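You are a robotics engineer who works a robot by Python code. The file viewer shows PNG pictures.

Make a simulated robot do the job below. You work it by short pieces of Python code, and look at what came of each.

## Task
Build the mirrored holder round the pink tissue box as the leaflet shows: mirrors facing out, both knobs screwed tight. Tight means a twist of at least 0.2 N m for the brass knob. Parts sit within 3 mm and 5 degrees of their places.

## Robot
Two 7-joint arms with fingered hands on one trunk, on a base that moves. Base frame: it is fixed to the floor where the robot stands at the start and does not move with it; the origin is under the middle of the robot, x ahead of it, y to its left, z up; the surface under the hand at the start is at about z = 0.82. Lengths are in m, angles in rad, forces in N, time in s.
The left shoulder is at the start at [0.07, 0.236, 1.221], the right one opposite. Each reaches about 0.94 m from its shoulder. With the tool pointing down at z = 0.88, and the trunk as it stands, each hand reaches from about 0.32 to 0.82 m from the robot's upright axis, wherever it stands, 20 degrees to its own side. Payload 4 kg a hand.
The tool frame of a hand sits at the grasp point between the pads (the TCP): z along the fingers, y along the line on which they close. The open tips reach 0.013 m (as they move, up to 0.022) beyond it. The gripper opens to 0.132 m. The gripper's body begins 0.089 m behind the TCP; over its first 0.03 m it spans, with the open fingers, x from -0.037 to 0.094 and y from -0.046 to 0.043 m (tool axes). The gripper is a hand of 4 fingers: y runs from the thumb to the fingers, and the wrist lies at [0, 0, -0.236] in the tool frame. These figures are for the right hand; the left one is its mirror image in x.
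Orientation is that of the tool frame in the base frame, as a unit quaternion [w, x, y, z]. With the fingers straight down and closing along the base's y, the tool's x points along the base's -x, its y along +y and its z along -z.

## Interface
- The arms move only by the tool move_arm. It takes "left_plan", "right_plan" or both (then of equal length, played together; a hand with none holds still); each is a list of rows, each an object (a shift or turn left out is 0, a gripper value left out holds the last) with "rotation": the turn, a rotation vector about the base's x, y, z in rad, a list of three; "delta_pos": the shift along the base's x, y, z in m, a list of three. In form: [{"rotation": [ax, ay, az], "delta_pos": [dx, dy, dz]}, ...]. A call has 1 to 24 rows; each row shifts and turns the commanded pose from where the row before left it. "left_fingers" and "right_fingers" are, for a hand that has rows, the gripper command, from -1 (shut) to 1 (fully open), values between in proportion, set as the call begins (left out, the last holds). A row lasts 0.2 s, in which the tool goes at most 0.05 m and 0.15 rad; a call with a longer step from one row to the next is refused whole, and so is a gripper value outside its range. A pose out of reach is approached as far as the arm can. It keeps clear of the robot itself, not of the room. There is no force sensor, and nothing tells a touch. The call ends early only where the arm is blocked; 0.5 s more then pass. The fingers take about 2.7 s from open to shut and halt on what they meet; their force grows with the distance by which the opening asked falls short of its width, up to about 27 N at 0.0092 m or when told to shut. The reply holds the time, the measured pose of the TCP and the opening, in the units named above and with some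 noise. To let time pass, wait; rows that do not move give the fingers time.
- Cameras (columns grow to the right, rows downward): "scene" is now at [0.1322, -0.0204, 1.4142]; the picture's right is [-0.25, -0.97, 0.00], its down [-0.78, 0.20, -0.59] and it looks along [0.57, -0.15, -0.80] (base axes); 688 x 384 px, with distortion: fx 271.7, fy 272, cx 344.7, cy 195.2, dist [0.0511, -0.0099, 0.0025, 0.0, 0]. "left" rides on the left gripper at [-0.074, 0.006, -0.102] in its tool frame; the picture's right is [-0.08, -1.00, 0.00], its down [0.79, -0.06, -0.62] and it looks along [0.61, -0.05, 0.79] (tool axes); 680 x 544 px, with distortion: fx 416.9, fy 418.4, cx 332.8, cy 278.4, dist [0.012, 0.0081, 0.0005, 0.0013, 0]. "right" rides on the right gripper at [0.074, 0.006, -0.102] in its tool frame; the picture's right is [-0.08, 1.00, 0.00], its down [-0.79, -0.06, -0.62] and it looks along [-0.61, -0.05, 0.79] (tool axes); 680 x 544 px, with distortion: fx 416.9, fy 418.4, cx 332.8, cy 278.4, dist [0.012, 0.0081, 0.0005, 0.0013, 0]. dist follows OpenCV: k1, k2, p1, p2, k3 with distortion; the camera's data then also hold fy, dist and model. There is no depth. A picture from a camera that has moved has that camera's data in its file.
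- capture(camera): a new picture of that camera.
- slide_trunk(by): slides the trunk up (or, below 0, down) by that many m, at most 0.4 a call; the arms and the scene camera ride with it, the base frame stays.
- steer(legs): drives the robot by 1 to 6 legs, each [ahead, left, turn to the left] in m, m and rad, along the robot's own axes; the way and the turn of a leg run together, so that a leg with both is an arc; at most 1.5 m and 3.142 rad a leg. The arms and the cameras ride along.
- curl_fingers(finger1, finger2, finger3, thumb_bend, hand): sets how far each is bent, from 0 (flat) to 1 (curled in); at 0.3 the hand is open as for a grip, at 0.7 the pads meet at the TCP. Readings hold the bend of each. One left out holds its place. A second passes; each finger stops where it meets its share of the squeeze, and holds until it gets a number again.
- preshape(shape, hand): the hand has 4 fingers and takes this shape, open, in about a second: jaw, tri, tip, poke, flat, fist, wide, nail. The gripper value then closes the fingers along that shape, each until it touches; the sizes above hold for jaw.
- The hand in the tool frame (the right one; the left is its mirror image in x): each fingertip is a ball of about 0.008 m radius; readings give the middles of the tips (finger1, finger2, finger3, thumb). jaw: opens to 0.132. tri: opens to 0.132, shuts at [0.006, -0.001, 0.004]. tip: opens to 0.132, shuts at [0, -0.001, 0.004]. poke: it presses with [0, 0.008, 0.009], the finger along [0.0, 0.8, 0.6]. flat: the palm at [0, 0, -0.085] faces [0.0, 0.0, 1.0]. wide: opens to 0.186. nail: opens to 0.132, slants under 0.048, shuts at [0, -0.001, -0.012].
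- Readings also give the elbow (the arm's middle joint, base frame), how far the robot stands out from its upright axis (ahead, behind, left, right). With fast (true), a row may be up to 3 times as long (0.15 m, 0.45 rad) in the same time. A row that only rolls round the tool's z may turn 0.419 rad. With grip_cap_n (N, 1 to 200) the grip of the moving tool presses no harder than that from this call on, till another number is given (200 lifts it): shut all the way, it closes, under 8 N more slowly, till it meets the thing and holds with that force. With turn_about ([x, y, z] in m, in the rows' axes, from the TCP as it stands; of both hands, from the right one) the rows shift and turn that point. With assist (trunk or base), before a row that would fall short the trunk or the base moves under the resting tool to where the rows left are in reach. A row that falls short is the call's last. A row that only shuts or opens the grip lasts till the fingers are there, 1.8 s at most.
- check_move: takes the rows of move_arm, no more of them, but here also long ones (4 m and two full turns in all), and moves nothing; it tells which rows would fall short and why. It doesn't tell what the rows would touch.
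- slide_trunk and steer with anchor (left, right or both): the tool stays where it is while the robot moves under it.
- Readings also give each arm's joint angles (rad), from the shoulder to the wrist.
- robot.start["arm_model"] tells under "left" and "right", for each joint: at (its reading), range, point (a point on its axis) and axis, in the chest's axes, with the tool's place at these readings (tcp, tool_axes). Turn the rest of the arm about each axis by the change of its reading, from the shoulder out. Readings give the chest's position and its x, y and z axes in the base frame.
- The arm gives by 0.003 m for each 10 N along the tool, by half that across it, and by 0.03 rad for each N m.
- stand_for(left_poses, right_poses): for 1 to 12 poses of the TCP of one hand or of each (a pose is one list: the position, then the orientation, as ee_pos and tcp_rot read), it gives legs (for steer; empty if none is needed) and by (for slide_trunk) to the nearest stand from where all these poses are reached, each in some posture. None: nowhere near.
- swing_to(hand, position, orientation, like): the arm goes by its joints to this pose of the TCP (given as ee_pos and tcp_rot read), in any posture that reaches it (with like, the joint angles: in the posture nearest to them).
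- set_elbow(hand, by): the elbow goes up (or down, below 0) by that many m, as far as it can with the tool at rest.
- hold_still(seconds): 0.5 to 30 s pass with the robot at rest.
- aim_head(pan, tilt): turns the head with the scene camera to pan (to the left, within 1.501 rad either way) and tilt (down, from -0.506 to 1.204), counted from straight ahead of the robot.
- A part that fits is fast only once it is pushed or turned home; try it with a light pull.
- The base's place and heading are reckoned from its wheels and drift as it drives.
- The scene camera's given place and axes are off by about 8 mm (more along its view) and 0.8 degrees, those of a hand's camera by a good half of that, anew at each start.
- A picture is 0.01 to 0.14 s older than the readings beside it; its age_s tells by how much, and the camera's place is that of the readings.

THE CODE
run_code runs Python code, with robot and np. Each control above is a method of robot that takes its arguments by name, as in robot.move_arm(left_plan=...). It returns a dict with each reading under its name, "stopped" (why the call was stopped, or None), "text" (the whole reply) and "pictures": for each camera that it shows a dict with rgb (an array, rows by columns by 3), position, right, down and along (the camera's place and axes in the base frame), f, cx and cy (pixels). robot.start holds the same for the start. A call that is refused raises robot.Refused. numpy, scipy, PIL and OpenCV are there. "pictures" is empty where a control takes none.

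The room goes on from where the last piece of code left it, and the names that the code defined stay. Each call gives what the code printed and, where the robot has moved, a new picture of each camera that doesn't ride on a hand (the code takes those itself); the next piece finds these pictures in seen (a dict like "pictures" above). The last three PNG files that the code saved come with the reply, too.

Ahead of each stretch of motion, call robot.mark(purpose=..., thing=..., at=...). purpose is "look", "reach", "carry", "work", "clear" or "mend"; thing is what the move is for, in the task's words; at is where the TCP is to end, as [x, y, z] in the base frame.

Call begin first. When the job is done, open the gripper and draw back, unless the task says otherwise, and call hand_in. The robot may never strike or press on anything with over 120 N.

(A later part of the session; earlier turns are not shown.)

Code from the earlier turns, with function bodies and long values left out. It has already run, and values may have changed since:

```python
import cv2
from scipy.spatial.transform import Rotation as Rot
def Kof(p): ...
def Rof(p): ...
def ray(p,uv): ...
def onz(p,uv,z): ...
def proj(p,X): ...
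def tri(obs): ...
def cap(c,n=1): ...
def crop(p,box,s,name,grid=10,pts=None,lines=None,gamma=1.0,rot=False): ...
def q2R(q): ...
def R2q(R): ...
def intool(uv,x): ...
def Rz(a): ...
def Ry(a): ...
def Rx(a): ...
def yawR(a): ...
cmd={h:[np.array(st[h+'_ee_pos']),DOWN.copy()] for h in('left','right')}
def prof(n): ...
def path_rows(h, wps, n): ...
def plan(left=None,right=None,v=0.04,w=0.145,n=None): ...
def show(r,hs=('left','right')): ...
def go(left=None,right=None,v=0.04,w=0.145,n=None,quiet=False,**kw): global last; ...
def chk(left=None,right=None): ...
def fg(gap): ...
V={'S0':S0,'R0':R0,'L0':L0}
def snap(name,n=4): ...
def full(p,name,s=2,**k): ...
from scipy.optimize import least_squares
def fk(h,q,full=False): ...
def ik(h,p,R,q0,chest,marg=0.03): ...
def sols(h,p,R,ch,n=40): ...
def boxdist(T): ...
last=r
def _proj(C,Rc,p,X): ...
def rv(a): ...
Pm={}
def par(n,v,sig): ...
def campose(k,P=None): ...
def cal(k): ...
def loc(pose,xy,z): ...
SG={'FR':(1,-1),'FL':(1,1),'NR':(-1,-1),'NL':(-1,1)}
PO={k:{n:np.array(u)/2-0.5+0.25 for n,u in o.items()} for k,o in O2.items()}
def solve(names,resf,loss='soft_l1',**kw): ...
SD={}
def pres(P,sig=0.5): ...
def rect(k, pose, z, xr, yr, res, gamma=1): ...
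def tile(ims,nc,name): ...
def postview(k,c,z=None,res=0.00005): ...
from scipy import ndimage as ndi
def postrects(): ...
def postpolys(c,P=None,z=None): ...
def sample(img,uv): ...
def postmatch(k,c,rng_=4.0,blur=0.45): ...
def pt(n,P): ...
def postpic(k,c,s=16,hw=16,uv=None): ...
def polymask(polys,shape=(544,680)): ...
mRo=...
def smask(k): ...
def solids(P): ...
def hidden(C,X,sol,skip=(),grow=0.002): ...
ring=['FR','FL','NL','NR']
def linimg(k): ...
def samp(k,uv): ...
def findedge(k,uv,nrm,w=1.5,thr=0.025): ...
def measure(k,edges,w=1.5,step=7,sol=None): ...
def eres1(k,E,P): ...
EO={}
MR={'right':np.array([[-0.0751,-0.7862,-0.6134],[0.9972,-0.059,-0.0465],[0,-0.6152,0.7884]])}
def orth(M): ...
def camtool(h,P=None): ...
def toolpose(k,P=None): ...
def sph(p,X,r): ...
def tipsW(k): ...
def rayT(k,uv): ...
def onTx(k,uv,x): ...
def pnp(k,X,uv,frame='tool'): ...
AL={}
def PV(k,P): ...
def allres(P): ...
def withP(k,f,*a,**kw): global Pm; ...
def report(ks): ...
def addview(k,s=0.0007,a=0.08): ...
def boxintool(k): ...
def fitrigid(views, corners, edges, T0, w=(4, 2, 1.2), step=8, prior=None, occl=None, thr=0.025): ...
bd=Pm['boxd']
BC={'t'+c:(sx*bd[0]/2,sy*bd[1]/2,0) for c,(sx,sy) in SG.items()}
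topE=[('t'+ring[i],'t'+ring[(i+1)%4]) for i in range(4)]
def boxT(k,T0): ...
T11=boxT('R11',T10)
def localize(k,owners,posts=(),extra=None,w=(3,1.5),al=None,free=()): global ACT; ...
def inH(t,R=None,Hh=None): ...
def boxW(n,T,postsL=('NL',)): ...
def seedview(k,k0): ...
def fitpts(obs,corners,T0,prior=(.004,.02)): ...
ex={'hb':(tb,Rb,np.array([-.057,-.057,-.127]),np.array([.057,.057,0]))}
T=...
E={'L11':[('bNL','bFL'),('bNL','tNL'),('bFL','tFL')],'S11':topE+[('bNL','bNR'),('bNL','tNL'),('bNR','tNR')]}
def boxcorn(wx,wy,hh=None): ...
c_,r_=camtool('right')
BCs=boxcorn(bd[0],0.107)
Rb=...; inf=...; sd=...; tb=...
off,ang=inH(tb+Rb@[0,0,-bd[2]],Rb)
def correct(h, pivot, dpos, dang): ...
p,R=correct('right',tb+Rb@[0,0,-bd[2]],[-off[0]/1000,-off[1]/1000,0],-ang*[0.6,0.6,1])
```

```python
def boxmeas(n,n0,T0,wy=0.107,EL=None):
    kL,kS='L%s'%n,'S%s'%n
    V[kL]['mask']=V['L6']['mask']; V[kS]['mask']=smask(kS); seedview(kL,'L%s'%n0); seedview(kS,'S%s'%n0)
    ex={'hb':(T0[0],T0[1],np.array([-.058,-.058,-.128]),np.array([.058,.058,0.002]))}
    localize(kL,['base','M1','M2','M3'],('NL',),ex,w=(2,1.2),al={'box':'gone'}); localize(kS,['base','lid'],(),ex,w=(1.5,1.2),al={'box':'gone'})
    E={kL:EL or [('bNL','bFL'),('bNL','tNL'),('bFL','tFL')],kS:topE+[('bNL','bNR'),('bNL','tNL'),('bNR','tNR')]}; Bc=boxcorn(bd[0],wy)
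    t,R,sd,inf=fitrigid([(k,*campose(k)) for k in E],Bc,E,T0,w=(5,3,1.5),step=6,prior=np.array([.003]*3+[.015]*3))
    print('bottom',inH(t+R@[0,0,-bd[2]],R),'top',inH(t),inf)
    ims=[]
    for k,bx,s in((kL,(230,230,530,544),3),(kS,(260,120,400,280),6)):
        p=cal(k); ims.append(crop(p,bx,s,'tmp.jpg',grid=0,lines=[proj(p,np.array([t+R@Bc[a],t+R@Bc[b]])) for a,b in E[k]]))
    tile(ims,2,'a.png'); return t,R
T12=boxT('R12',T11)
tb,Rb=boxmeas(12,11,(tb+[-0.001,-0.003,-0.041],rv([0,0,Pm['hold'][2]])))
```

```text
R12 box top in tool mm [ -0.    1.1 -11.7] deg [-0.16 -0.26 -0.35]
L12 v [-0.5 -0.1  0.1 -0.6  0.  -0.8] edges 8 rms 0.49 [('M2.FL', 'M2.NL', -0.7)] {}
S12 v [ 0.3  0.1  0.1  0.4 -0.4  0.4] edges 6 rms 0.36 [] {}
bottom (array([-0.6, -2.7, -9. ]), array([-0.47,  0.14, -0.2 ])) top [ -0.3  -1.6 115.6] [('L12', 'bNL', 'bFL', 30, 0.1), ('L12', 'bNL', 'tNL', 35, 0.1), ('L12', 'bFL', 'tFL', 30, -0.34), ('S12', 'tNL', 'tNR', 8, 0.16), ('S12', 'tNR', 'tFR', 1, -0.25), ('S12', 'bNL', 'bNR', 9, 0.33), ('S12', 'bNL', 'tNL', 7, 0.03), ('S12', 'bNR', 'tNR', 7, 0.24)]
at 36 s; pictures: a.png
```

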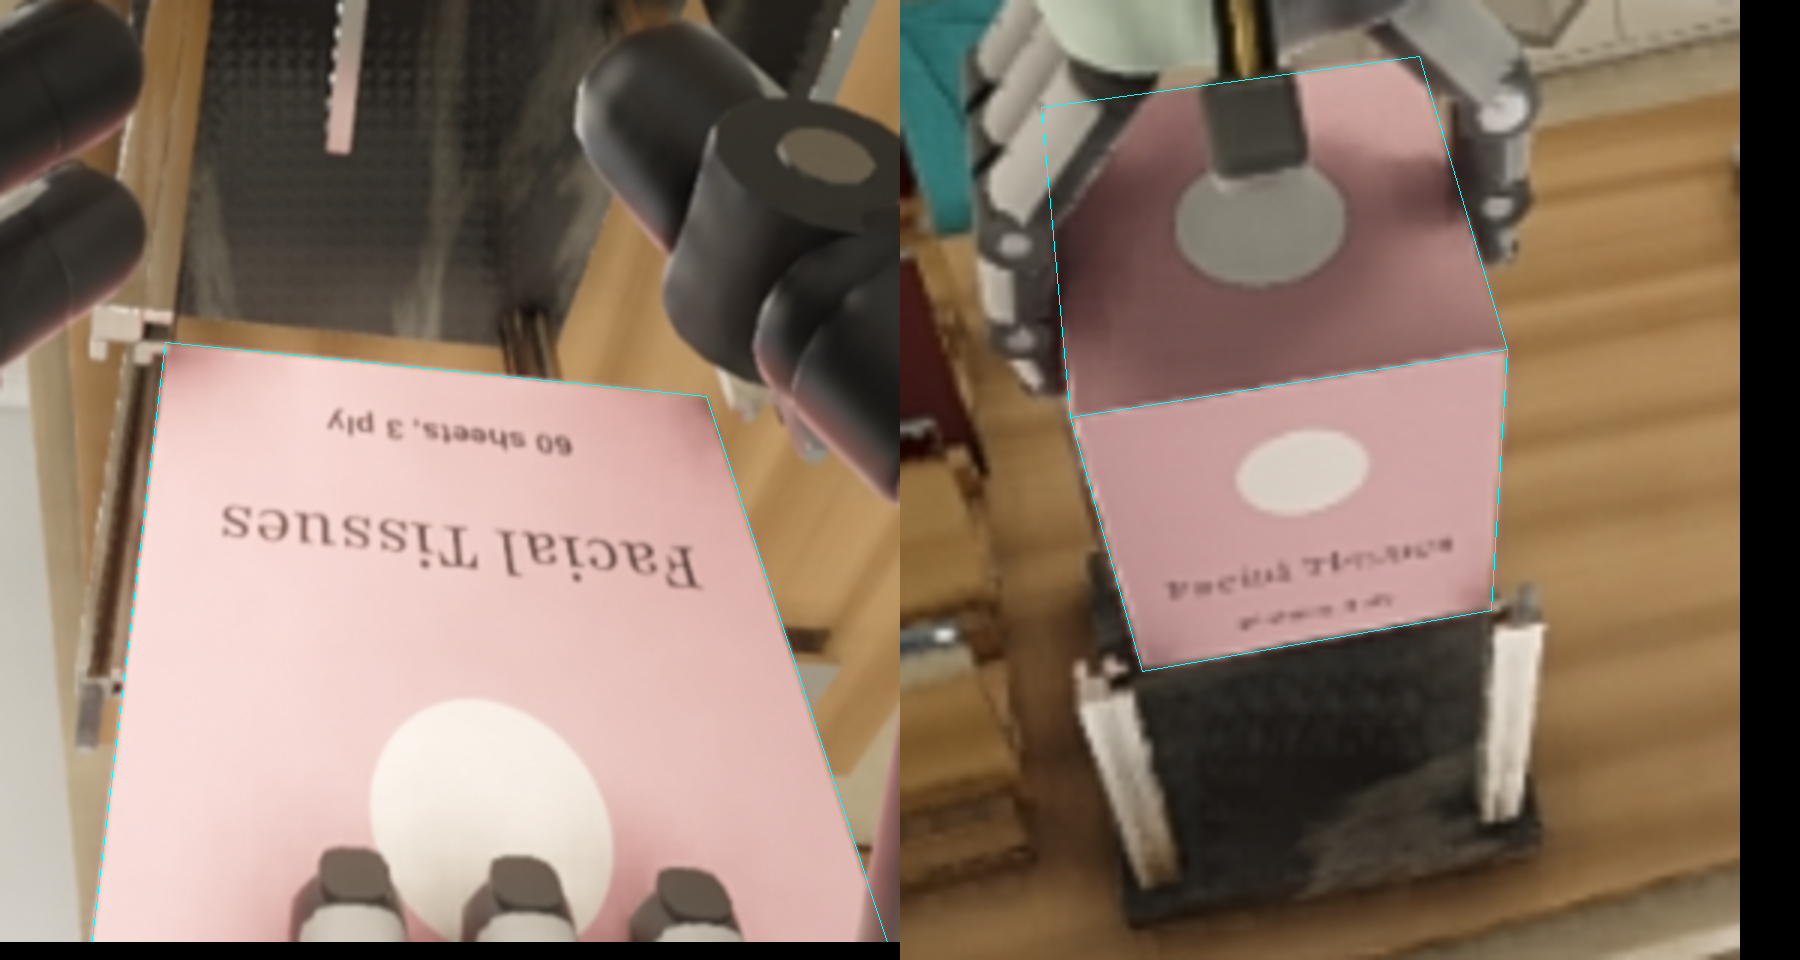

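```python
p,R=correct('right',tb+Rb@[0,0,-bd[2]],[0.0004,0.0016,0],[0.25,0,0.1])
r=go(right=[(p+[0,0,-0.012],R),(p+[0,0,-0.126],R)],v=0.02)
for k in('R13','L13','S13'): snap(k); addview(k)
T13=boxT('R13',T12)
tb,Rb=boxmeas(13,12,(tb+[0.0004,0.0016,-0.126],rv([0,0,Pm['hold'][2]])))
```

```text
t 37.7 stopped None
  right [0.4851, -0.0585, 0.9671] err mm [0.1 0.8 0.1] deg [0.07 0.16 0.17] gap 0.1054 q [2.185, 0.314, -2.086, 2.08, -1.012, 0.361, 1.77]
R13 box top in tool mm [ -0.1   2.9 -12. ] deg [-3.6  -0.88 -0.75]
L13 v [-0.7 -0.3 -0.  -0.4 -0.1 -0.2] edges 6 rms 0.49 [] {}
S13 v [ 0.3  0.1  0.1  0.3 -0.3  0.4] edges 6 rms 0.36 [] {}
bottom (array([   1. ,   -4.1, -139.4]), array([-0.82, -0.02,  0.59])) top [  1.   -2.3 -14.9] [('L13', 'bNL', 'bFL', 20, 0.1), ('L13', 'bNL', 'tNL', 12, 0.01), ('L13', 'bFL', 'tFL', 1, -1.03), ('S13', 'tNL', 'tNR', 1, 0.19), ('S13', 'tNR', 'tFR', 1, 0.03), ('S13', 'bNL', 'bNR', 8, 0.19), ('S13', 'bNL', 'tNL', 1, 1.14), ('S13', 'bNR', 'tNR', 4, -0.85)]
at 38 s; pictures: scene, a.png
```

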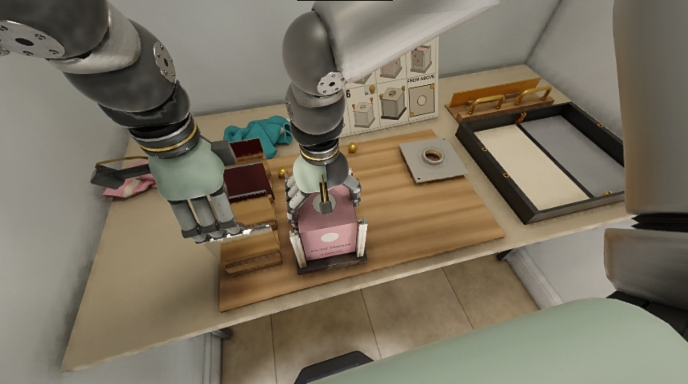

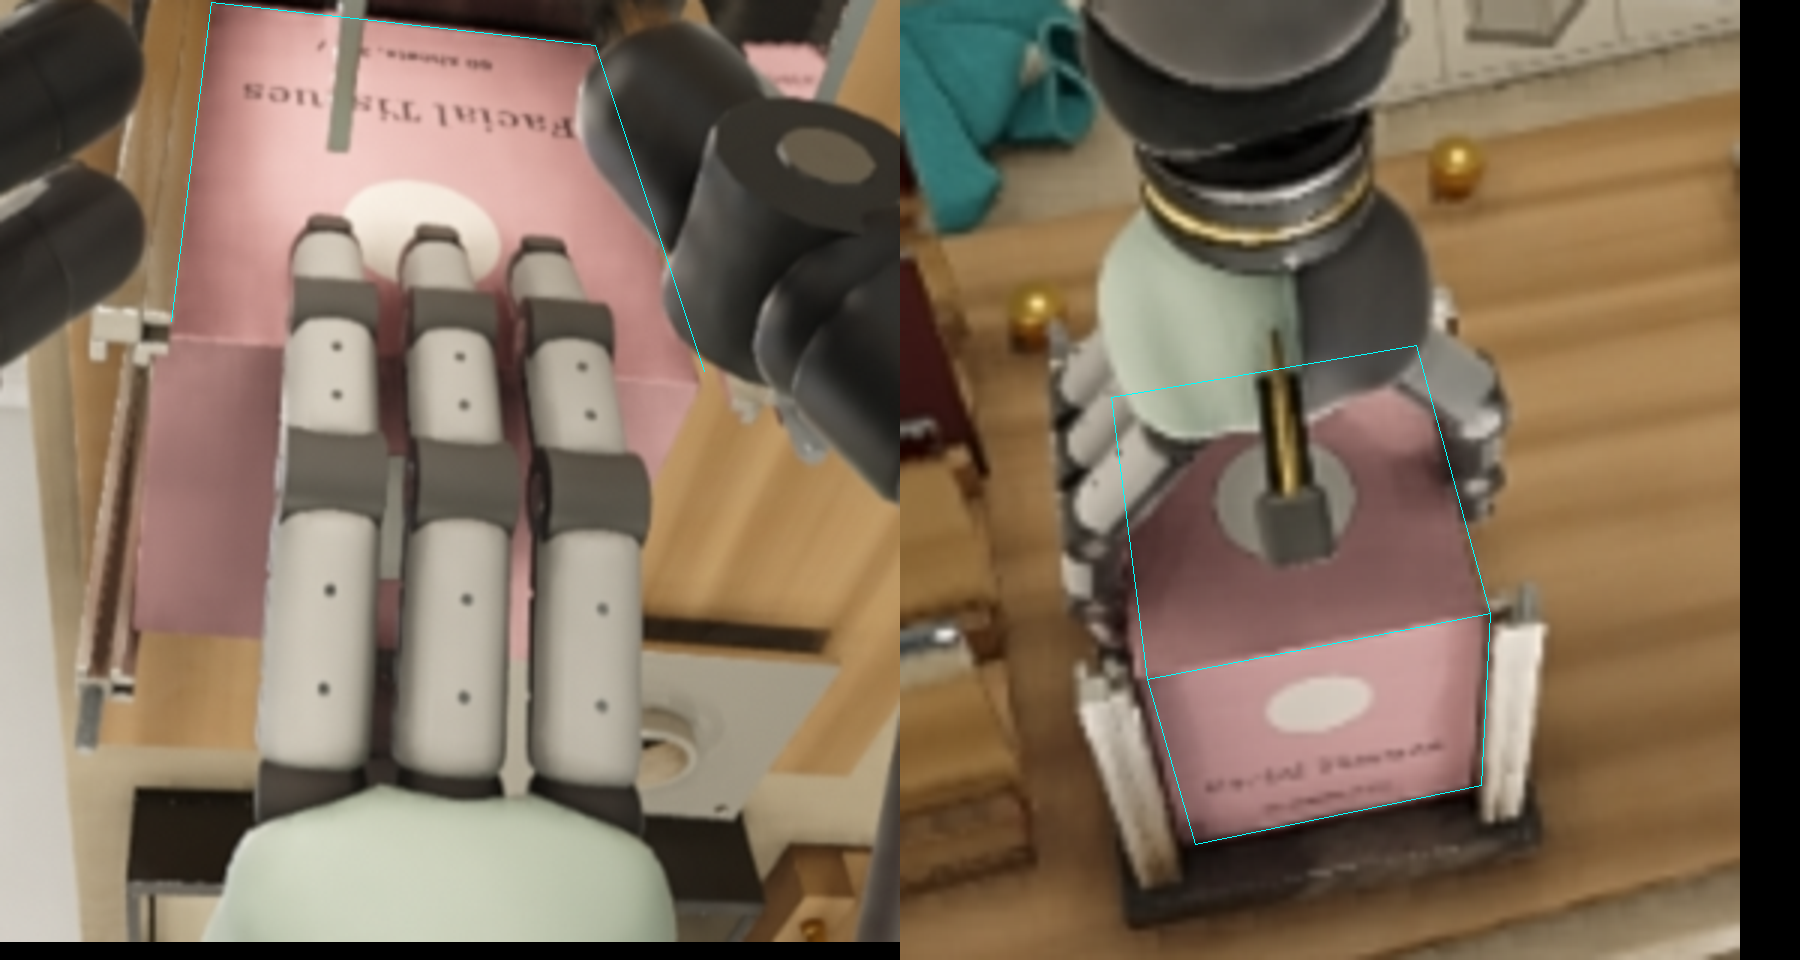

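```python
tile([full(V[k],'tmp.jpg',1) for k in('R12','R13')],2,'a.png')
crop(V['S13'],(280,190,380,285),14,'b.png',gamma=0.7); crop(V['L13'],(250,190,490,470),5,'c.png',gamma=0.7)
print(last['right_fingertips'])
```

```text
[[0.0233, 0.0606, 0.0061], [-0.0008, 0.0604, 0.006], [-0.023, 0.0585, 0.0062], [0.0001, -0.0604, 0.0044]]
at 38 s; pictures: a.png, b.png, c.png
```

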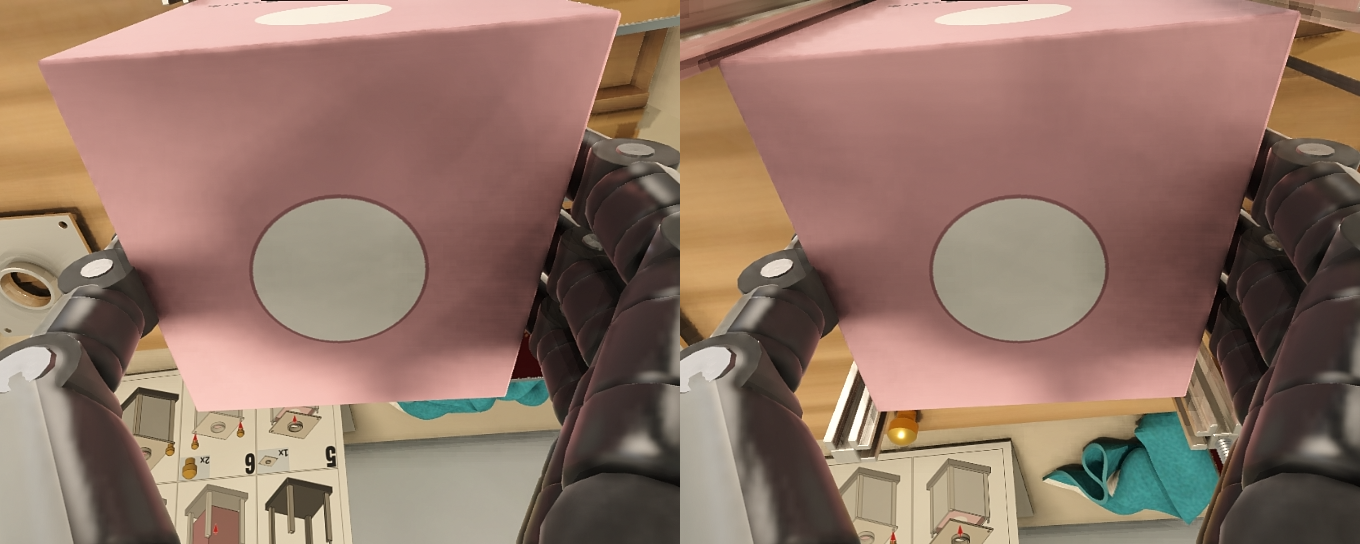

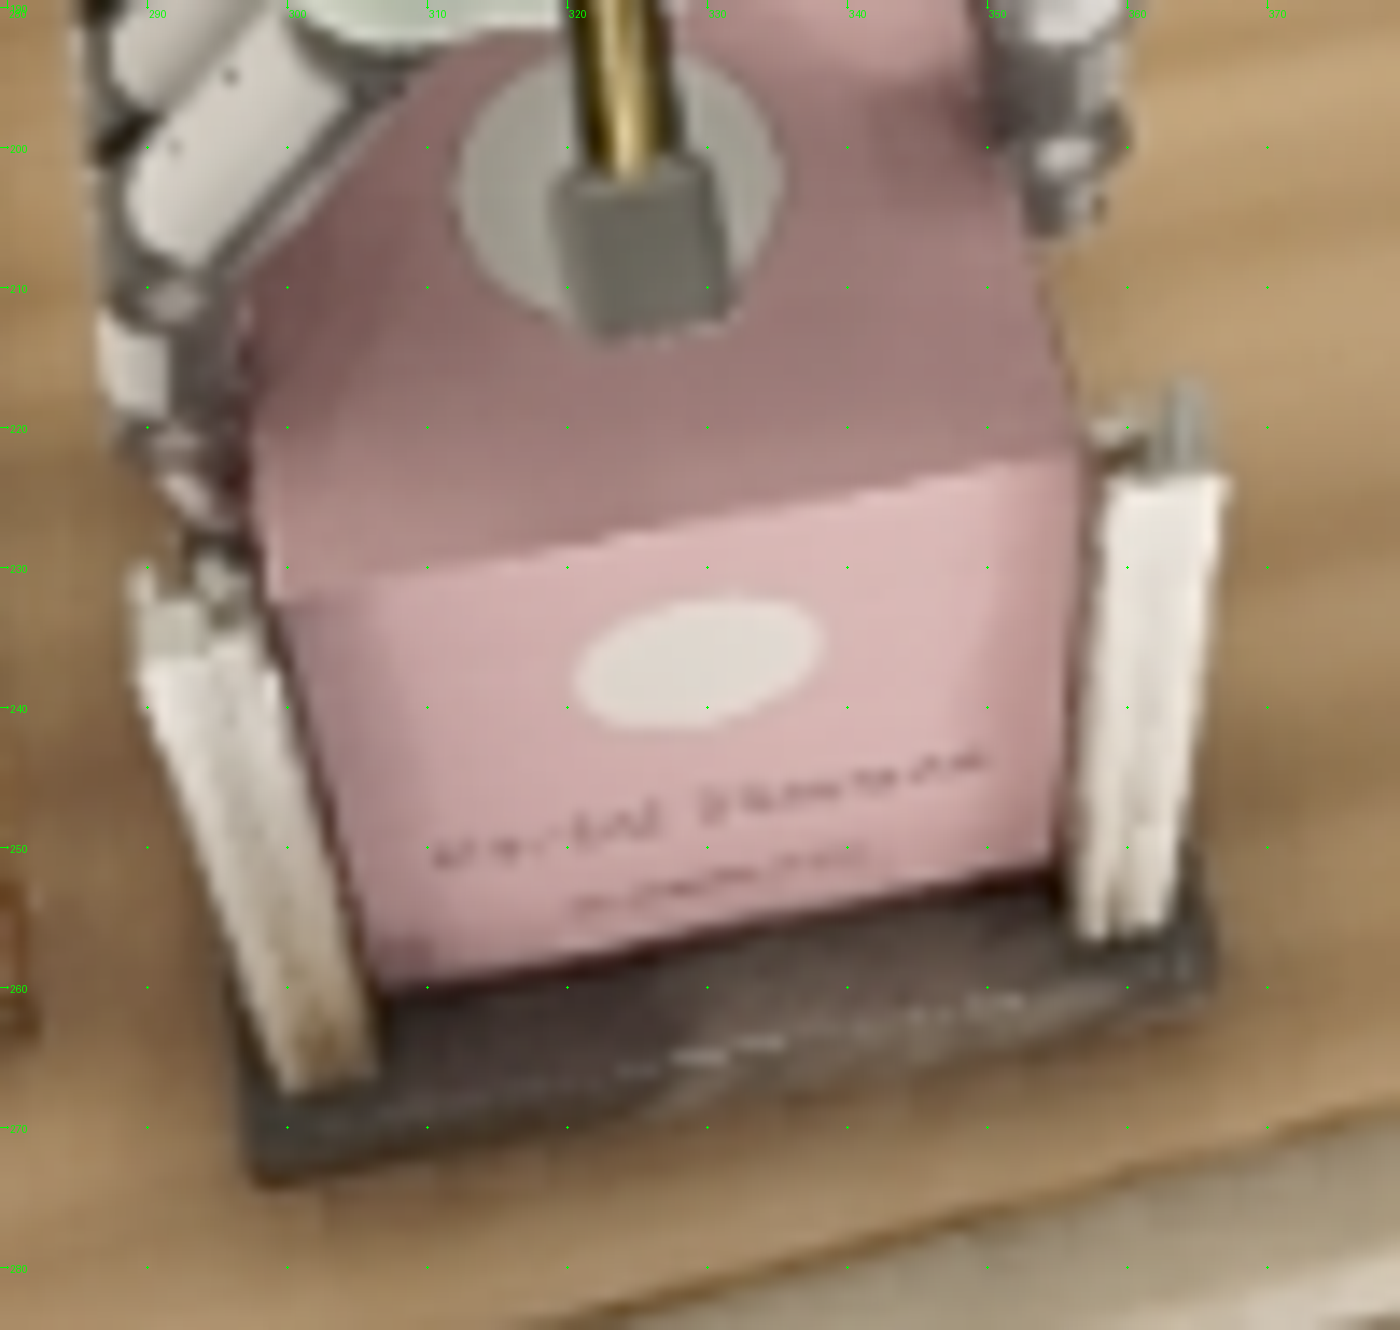

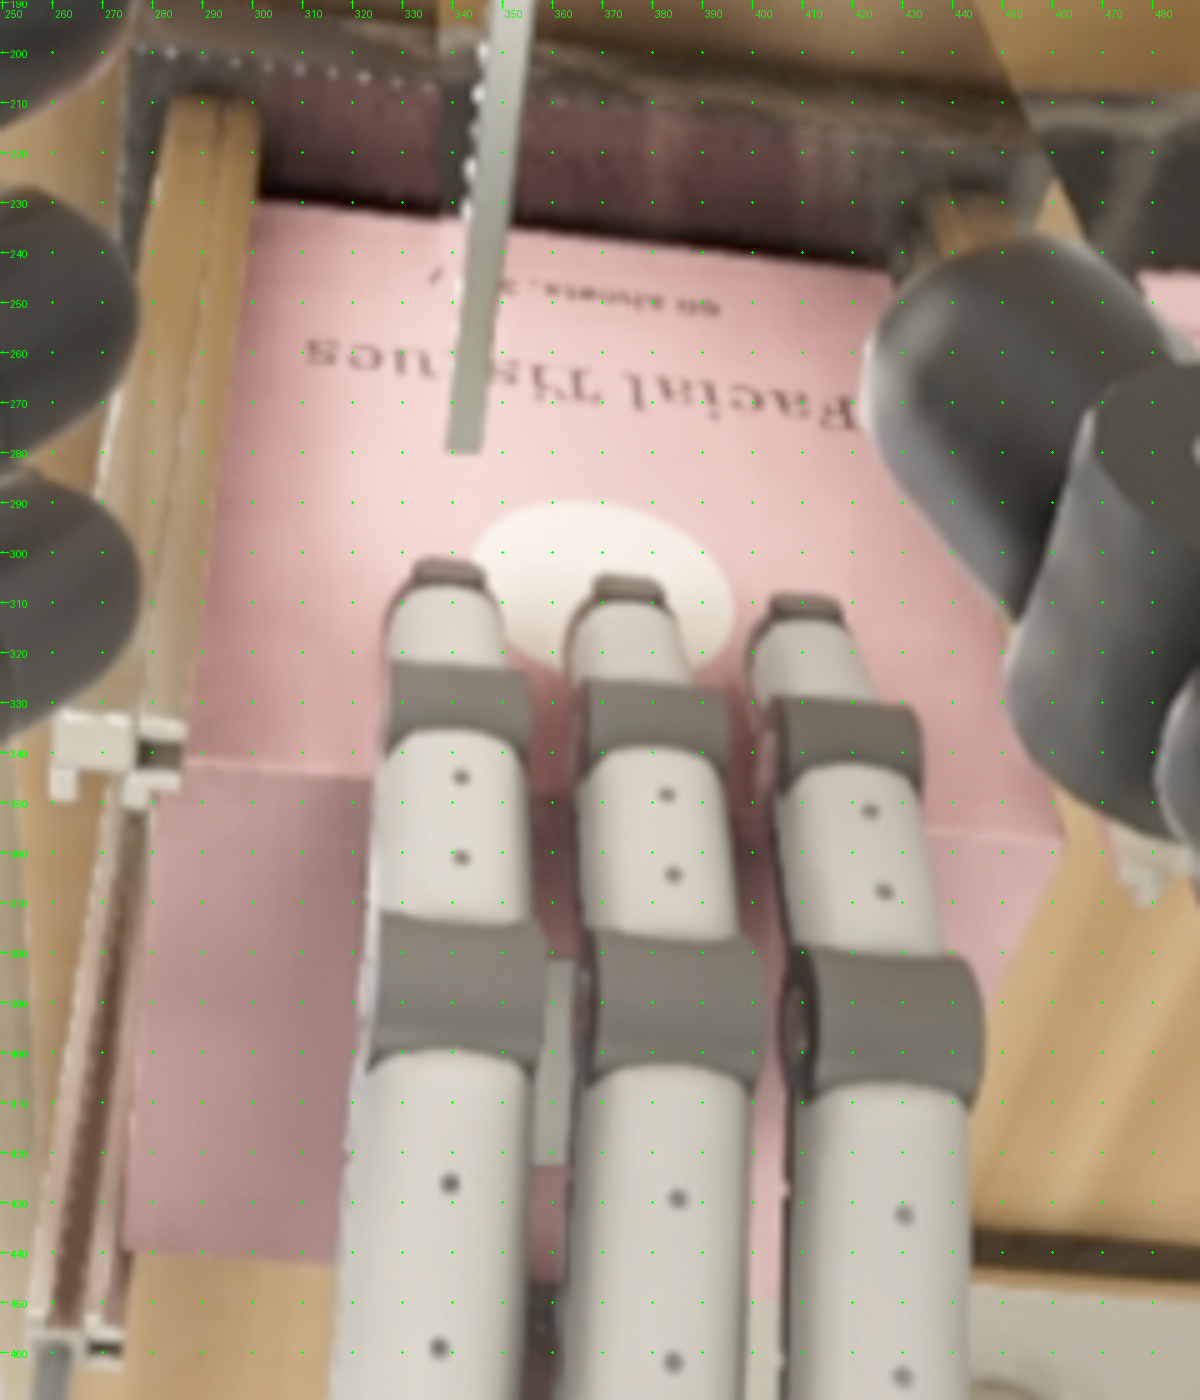

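```python
p,R=cmd['right']
r=go(right=(p+[0,0,-0.005],R),n=2)
robot.mark(purpose='clear',thing='pink tissue box',at=[0.485,-0.28,1.06])
r=go(right=tuple(cmd['right']),n=1,right_fingers=1)
print(r['right_fingertips'])
p,R=cmd['right']
wp=[(p+[0,0,0.045],R),((0.485,-0.075,1.045),yawR(0)),((0.485,-0.16,1.06),yawR(35)),((0.485,-0.28,1.06),yawR(86))]
chk(right=wp)
r=go(right=wp)
for k in('R14','L14','S14'): snap(k); addview(k)
full(V['R14'],'a.png'); full(V['L14'],'b.png')
```

```text
t 38.4 stopped None
  right [0.4856, -0.0589, 0.9626] err mm [0.6 0.4 0.6] deg [0.19 0.16 0.17] gap 0.1054 q [2.175, 0.314, -2.091, 2.077, -1.011, 0.351, 1.768]
t 40.0 stopped None
  right [0.484, -0.0604, 0.9632] err mm [-1.  -1.1  1.2] deg [0.19 0.16 0.17] gap 0.1318 q [2.173, 0.314, -2.091, 2.077, -1.011, 0.349, 1.766]
[[0.0227, 0.0731, 0.0046], [0.0004, 0.0736, 0.0049], [-0.0234, 0.0758, 0.005], [0.0002, -0.0747, 0.004]]
every row is in reach
right fingertips at the last pose, as now bent (base frame): [[0.41, -0.298, 1.055], [0.411, -0.275, 1.055], [0.412, -0.252, 1.055], [0.56, -0.285, 1.056]]
t 44.5 stopped None
  right [0.4849, -0.2792, 1.0596] err mm [-0.1  0.8 -0.4] deg [ 0.16 -0.01 -0.05] gap 0.1319 q [2.611, 0.824, -2.389, 2.162, -1.239, 0.55, -0.349]
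at 45 s; pictures: scene, a.png, b.png
```

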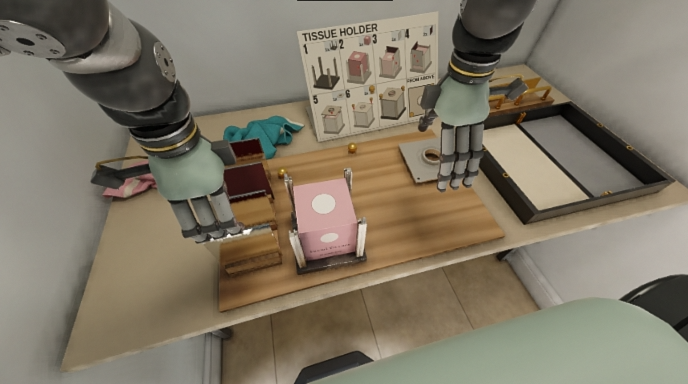

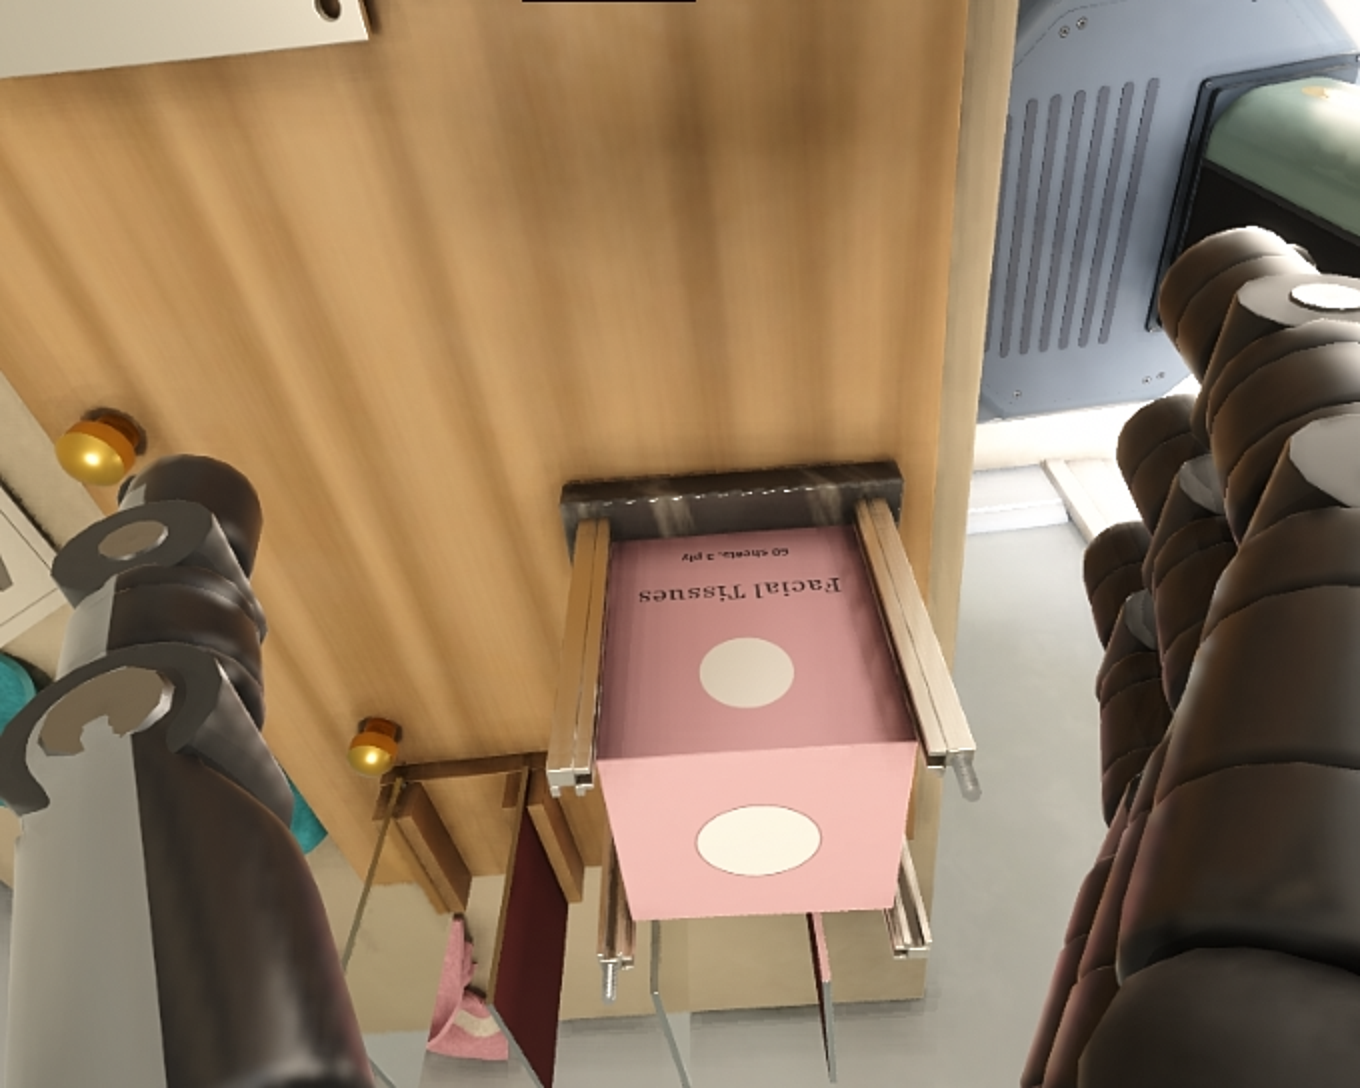

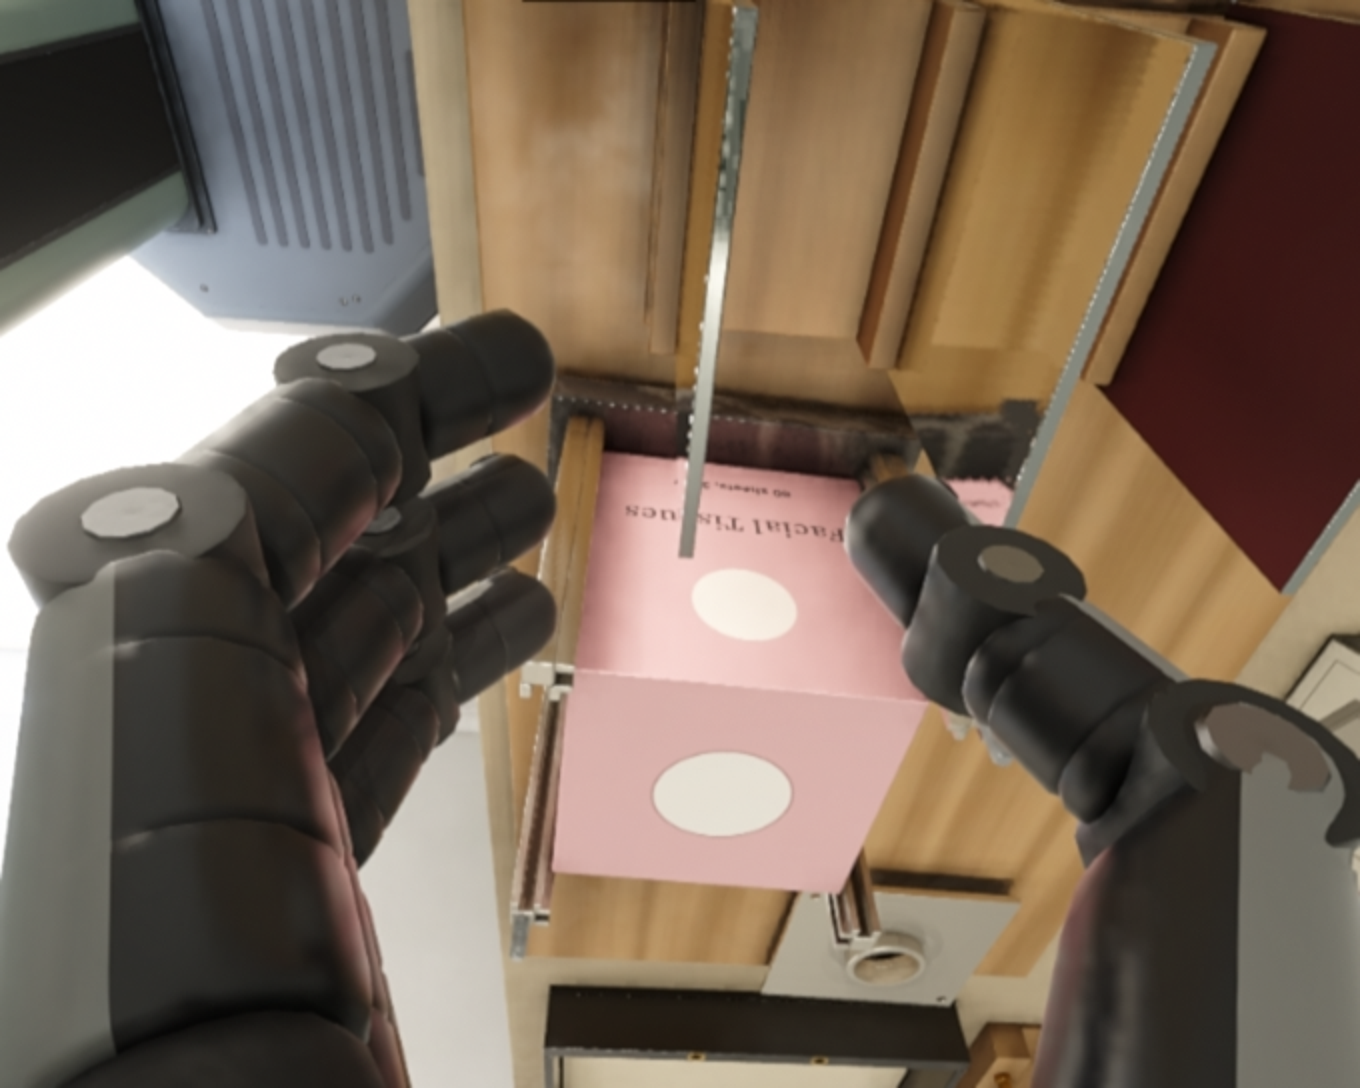

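```python
_pt1=pt
def pt(n,P):
    X=_pt1(n,P)
    if n.startswith('box') and len(P['box'])==4: X=X+[0,0,P['holdd'][1]]
    return X
_sol1=solids
def solids(P):
    o=_sol1(P)
    if len(P['box'])==4: a,R,lo,hi=o['box']; o['box']=(a+[0,0,P['holdd'][1]],R,lo,hi)
    return o
par('box3',np.r_[Pm['hold'],0],1); par('boxd3',Pm['boxd'],0.004)
for k in('R14','L14','S14'): AL[k]={'box':'box3','boxd':'boxd3'}
V['R14']['mask']=mRo; V['L14']['mask']=V['L6']['mask']; V['S14']['mask']=smask('S14')
PO['R14']={n:np.array(u)/2-0.25 for n,u in {'boxt.FR':(596,760),'boxt.NR':(917,740),'boxt.FL':(634,921),'boxt.NL':(894,908),'lid.NL':(369,39),'stud.NR':(971,794),'stud.FL':(610,998)}.items()}
PO['L14']={n:np.array(u)/2-0.25 for n,u in {'boxt.FL':(925,704),'boxt.NR':(552,870),'boxt.FR':(839,894),'M1.NR':(678,557),'M1.FR':(694,558),'lid.FL':(1021,901),'lid.NR':(762,993),'hole.FR':(941,999),'stud.NR':(518,955)}.items()}
PO['S14']={}
ACT=['R14','L14']; solve(['box3','boxd3','v_R14','v_L14'],allres); report(ACT); ACT=None
own=['box','base','lid','M1','M2','M3']
for k,ps in(('R14',('FR','NR','FL','NL')),('L14',('NL','NR')),('S14',())): localize(k,own,ps,w=(2,1.3))
for k in('L11','L12','L13','S11','S12','S13'): PO.pop(k,None); EO.pop(k,None)
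names=[n for n in Pm if n!='gone' and(not n.startswith('v_') or n[2:] in EO)]
solve(names,allres,max_nfev=8)
for k,ps in(('R14',('FR','NR','FL','NL')),('L14',('NL','NR')),('S14',())): localize(k,own,ps,w=(1.3,))
solve(names,allres,max_nfev=8)
for n in names:
    if not n.startswith('v_'): print(n,np.round(Pm[n]*1000,1),'+-',np.round(SD[n]*1000,1))
report(['R14','L14','S14','R6','L4'])
for h in MR: print(h,camtool(h)[0])
print('box in holder',inH(np.r_[Pm['box3'][:2],0])[:2],np.degrees(Pm['box3'][2]-Pm['hold'][2]))
tile([postpic('R14',c,16,18) for c in ring]+[postpic('L14',c,16,18) for c in('NL','NR')],3,'a.png')
```

```text
R14 v [ 0.   1.8 -0.4  0.7 -0.6 -0.6] edges 0  [] {'stud.FL': [-1.6, 0.3]}
L14 v [-1.1 -0.1 -0.2 -0.1  0.1  0.7] edges 0  [] {'boxt.NR': [0.1, 1.3]}
R14 v [-0.3  2.  -0.9  2.1 -0.  -2. ] edges 13 rms 0.40 [('boxt.FR', 'boxt.FL', -0.6)] {'stud.FL': [-1.6, 0.2], 'pc.FR': [-1.3, -0.5], 'pc.FL': [-1.0, 0.2], 'pc.NL': [-0.9, 0.5]}
L14 v [-1.  -0.5 -0.3  0.6  0.2  0.5] edges 14 rms 0.49 [('boxt.FR', 'boxt.FL', -0.6)] {'boxt.NR': [0.0, 1.4], 'pc.NL': [0.7, -0.1]}
S14 v [ 0.3 -0.4 -0.3  0.1  0.1 -0.3] edges 10 rms 0.30 [('lid.NL', 'lid.NR', -0.6)] {}
R14 v [-0.6  0.9 -0.7  1.1  1.  -1.6] edges 13 rms 0.32 [] {'pc.FR': [-0.8, -0.5], 'pc.NR': [0.7, -0.2], 'pc.FL': [-0.5, 0.2], 'pc.NL': [-0.4, 0.3]}
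L14 v [-1.  -0.4 -0.4  0.2  0.3  1.4] edges 15 rms 0.44 [] {'boxt.FL': [1.6, -0.1], 'lid.FL': [0.5, 1.2]}
S14 v [ 0.3 -0.2 -0.1  0.2  0.  -0.3] edges 10 rms 0.25 [('lid.NL', 'lid.NR', -0.6)] {}
m_scene [-0.9 -0.7 -3.3 -2.3  7.4  8.4] +- [1.1 1.5 1.8 1.2 1.6 1.7]
m_left [-4.1 -2.  -0.7 -2.5 -3.2  3.2] +- [0.7 1.4 1.6 0.8 1.3 1.6]
m_right [-1.1  3.8  3.3 -6.  -2.7 -2.7] +- [0.6 1.3 1.6 0.7 1.3 1.5]
old [-0.1  0.3  1.3] +- [0.5 0.6 0.8]
zb [833.4] +- [2.1]
box [ 485.  -275.6   90.3] +- [0.6 0.6 2. ]
boxd [111.2 111.4 124.8] +- [0.2 0.2 0.3]
hold [485.2 -58.2 -67.2] +- [0.5 0.5 1.9]
holdd [ 77.1  18.6  69.3 158.6] +- [0.2 0.2 0.1 0.4]
lid [ 646.5 -402.9  -52.8  851.7] +- [0.8 0.8 2.1 2.1]
lidd [74.7 65.3] +- [0.2 0.6]
M1 [462.9 107.5  -3.9   0. ] +- [ 0.6  0.6  2.  20. ]
M2 [540.3 107.3  -2.3  -0. ] +- [ 0.6  0.6  2.1 20. ]
M3 [622.3 106.9  -0.    0. ] +- [ 0.6  0.7  2.2 20. ]
M4 [701.9 107.  -31.6   0. ] +- [ 2.6  1.7 39.6 20. ]
Md [ 59.4   1.8 983.8] +- [0.1 0.  2. ]
board [ 387.3  187.1  779.4 -470. ] +- [1.  0.9 1.4 1.2]
stud [64.5 14.1] +- [0.3 0.3]
box2 [ 489.5 -308.    71.4] +- [0.7 0.7 2.9]
box3 [484.4 -59.  -57.3   0. ] +- [   0.5    0.5    2.9 1000. ]
boxd3 [111.1 109.3 126.3] +- [0.3 0.3 0.3]
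R14 v [-0.6  0.9 -0.7  1.   1.2 -1.5] edges 13 rms 0.32 [] {'pc.FR': [-0.7, -0.5], 'pc.NR': [0.7, -0.2], 'pc.FL': [-0.5, 0.2]}
L14 v [-1.  -0.4 -0.4  0.2  0.3  1.4] edges 15 rms 0.43 [] {'boxt.FL': [1.7, -0.1], 'lid.FL': [0.5, 1.3]}
S14 v [ 0.3 -0.2 -0.   0.2  0.  -0.3] edges 10 rms 0.25 [('lid.NL', 'lid.NR', -0.6)] {}
R6 v [-0.2 -1.1  1.3 -1.8  0.  -0.2] edges 17 rms 0.37 [] {'pc.FR': [0.5, -0.1], 'M1.FR': [-1.5, 1.1], 'M2.NR': [0.9, -3.4], 'M2.FR': [-0.8, -2.4]}
L4 v [-0.5 -0.4 -0.4  0.8  0.2 -0.6] edges 20 rms 0.43 [] {'M2.NL': [0.4, 2.2]}
right [ 0.0691  0.0045 -0.1023]
left [-0.0757  0.0103 -0.1018]
box in holder [-0.7 -0.8] 0.5654210598391429
at 45 s; pictures: a.png
```

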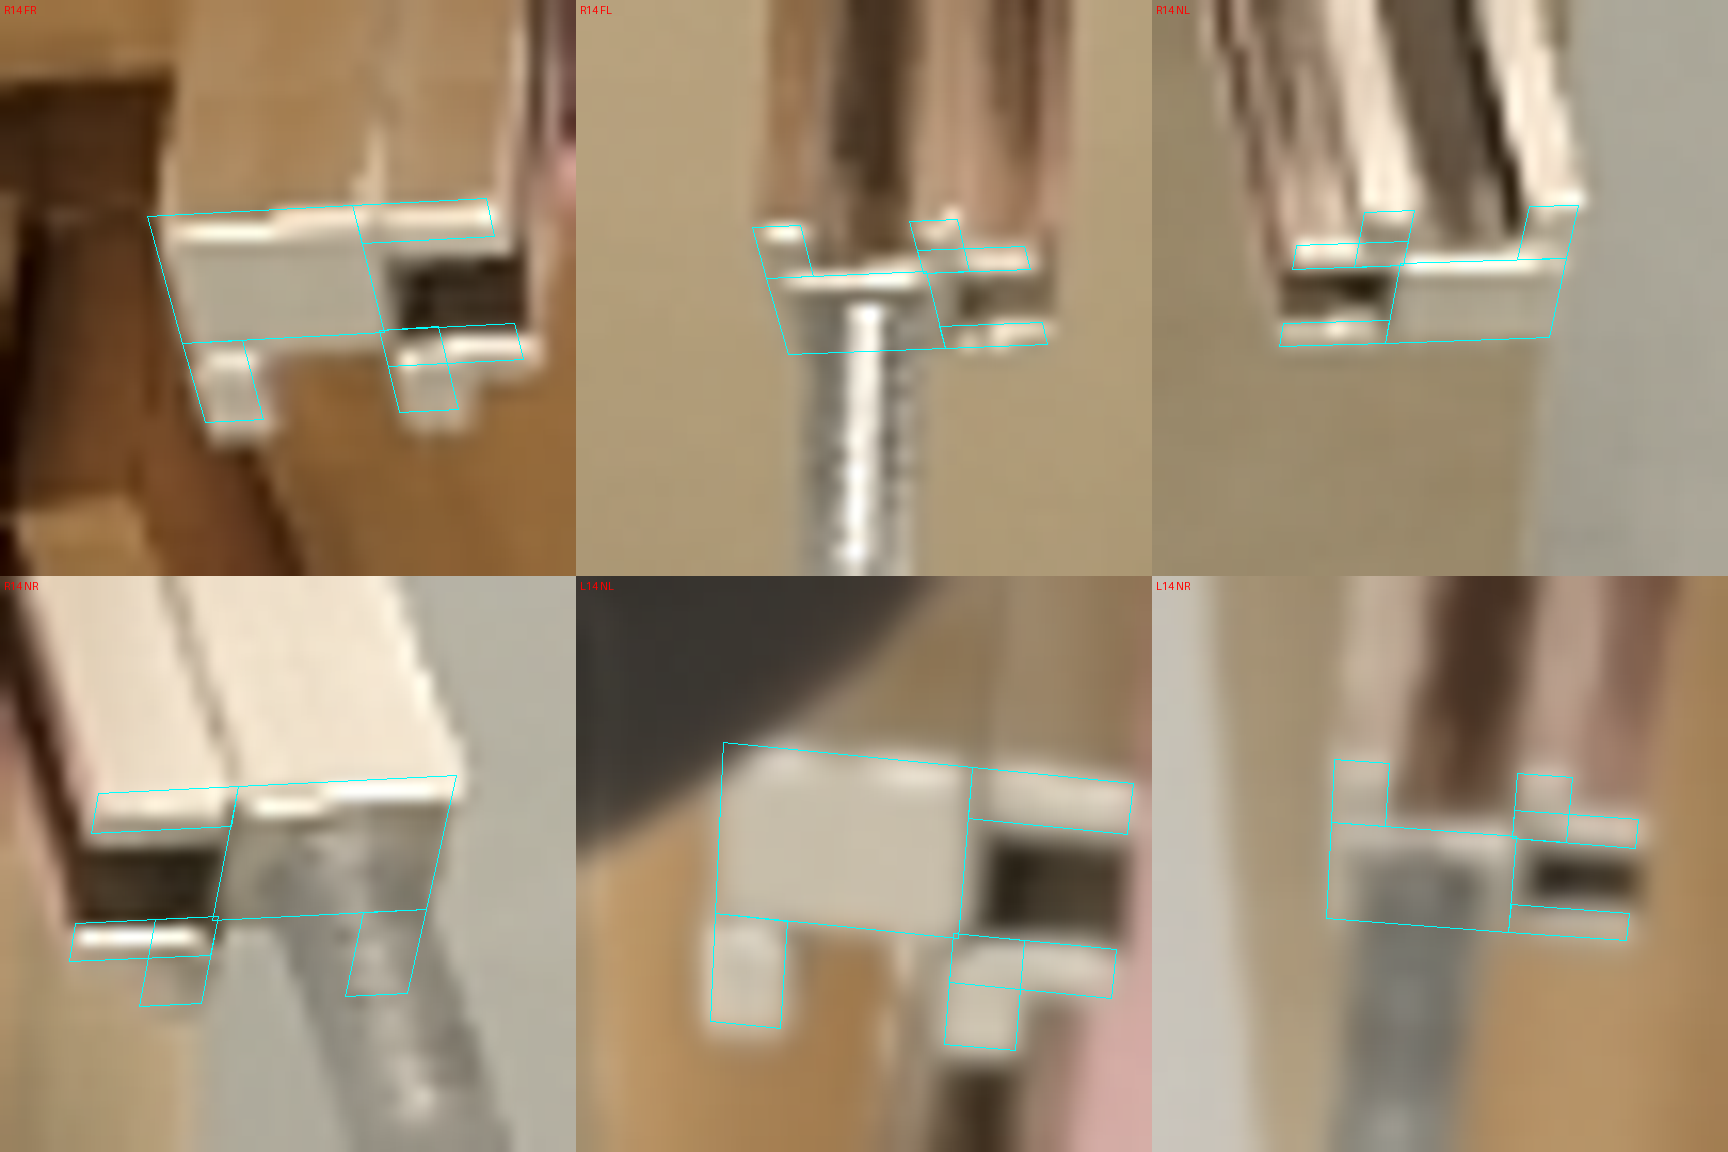

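```python
DEL=0.012
def mgrasp(n):
    M=Pm[n]; return loc(M,(-0.001,DEL),Pm['Md'][2]-0.007),yawR(90+np.degrees(M[2]))
g,Rg=mgrasp('M1'); print(g)
robot.mark(purpose='reach',thing='mirror (near side)',at=g.tolist())
r=go(left=[(g+[0,0,0.03],Rg),(g+[0,0,-0.001],Rg)],v=0.02,left_fingers=fg(0.024))
for k in('L15',): snap(k); addview(k)
print(r['left_fingertips'])
full(V['L15'],'a.png')
```

```text
[0.462  0.1195 0.9768]
t 46.3 stopped None
  left [0.4608, 0.1203, 0.9785] err mm [-1.2  0.8  2.7] deg [-0.16  0.16  0.23] gap 0.024 q [2.171, 0.52, -2.025, 2.227, -1.15, 0.326, 0.087]
[[-0.0234, 0.0201, 0.0055], [-0.0002, 0.0196, 0.0053], [0.0228, 0.0201, 0.0046], [0.0, -0.0203, 0.0045]]
at 46 s; pictures: scene, a.png
```

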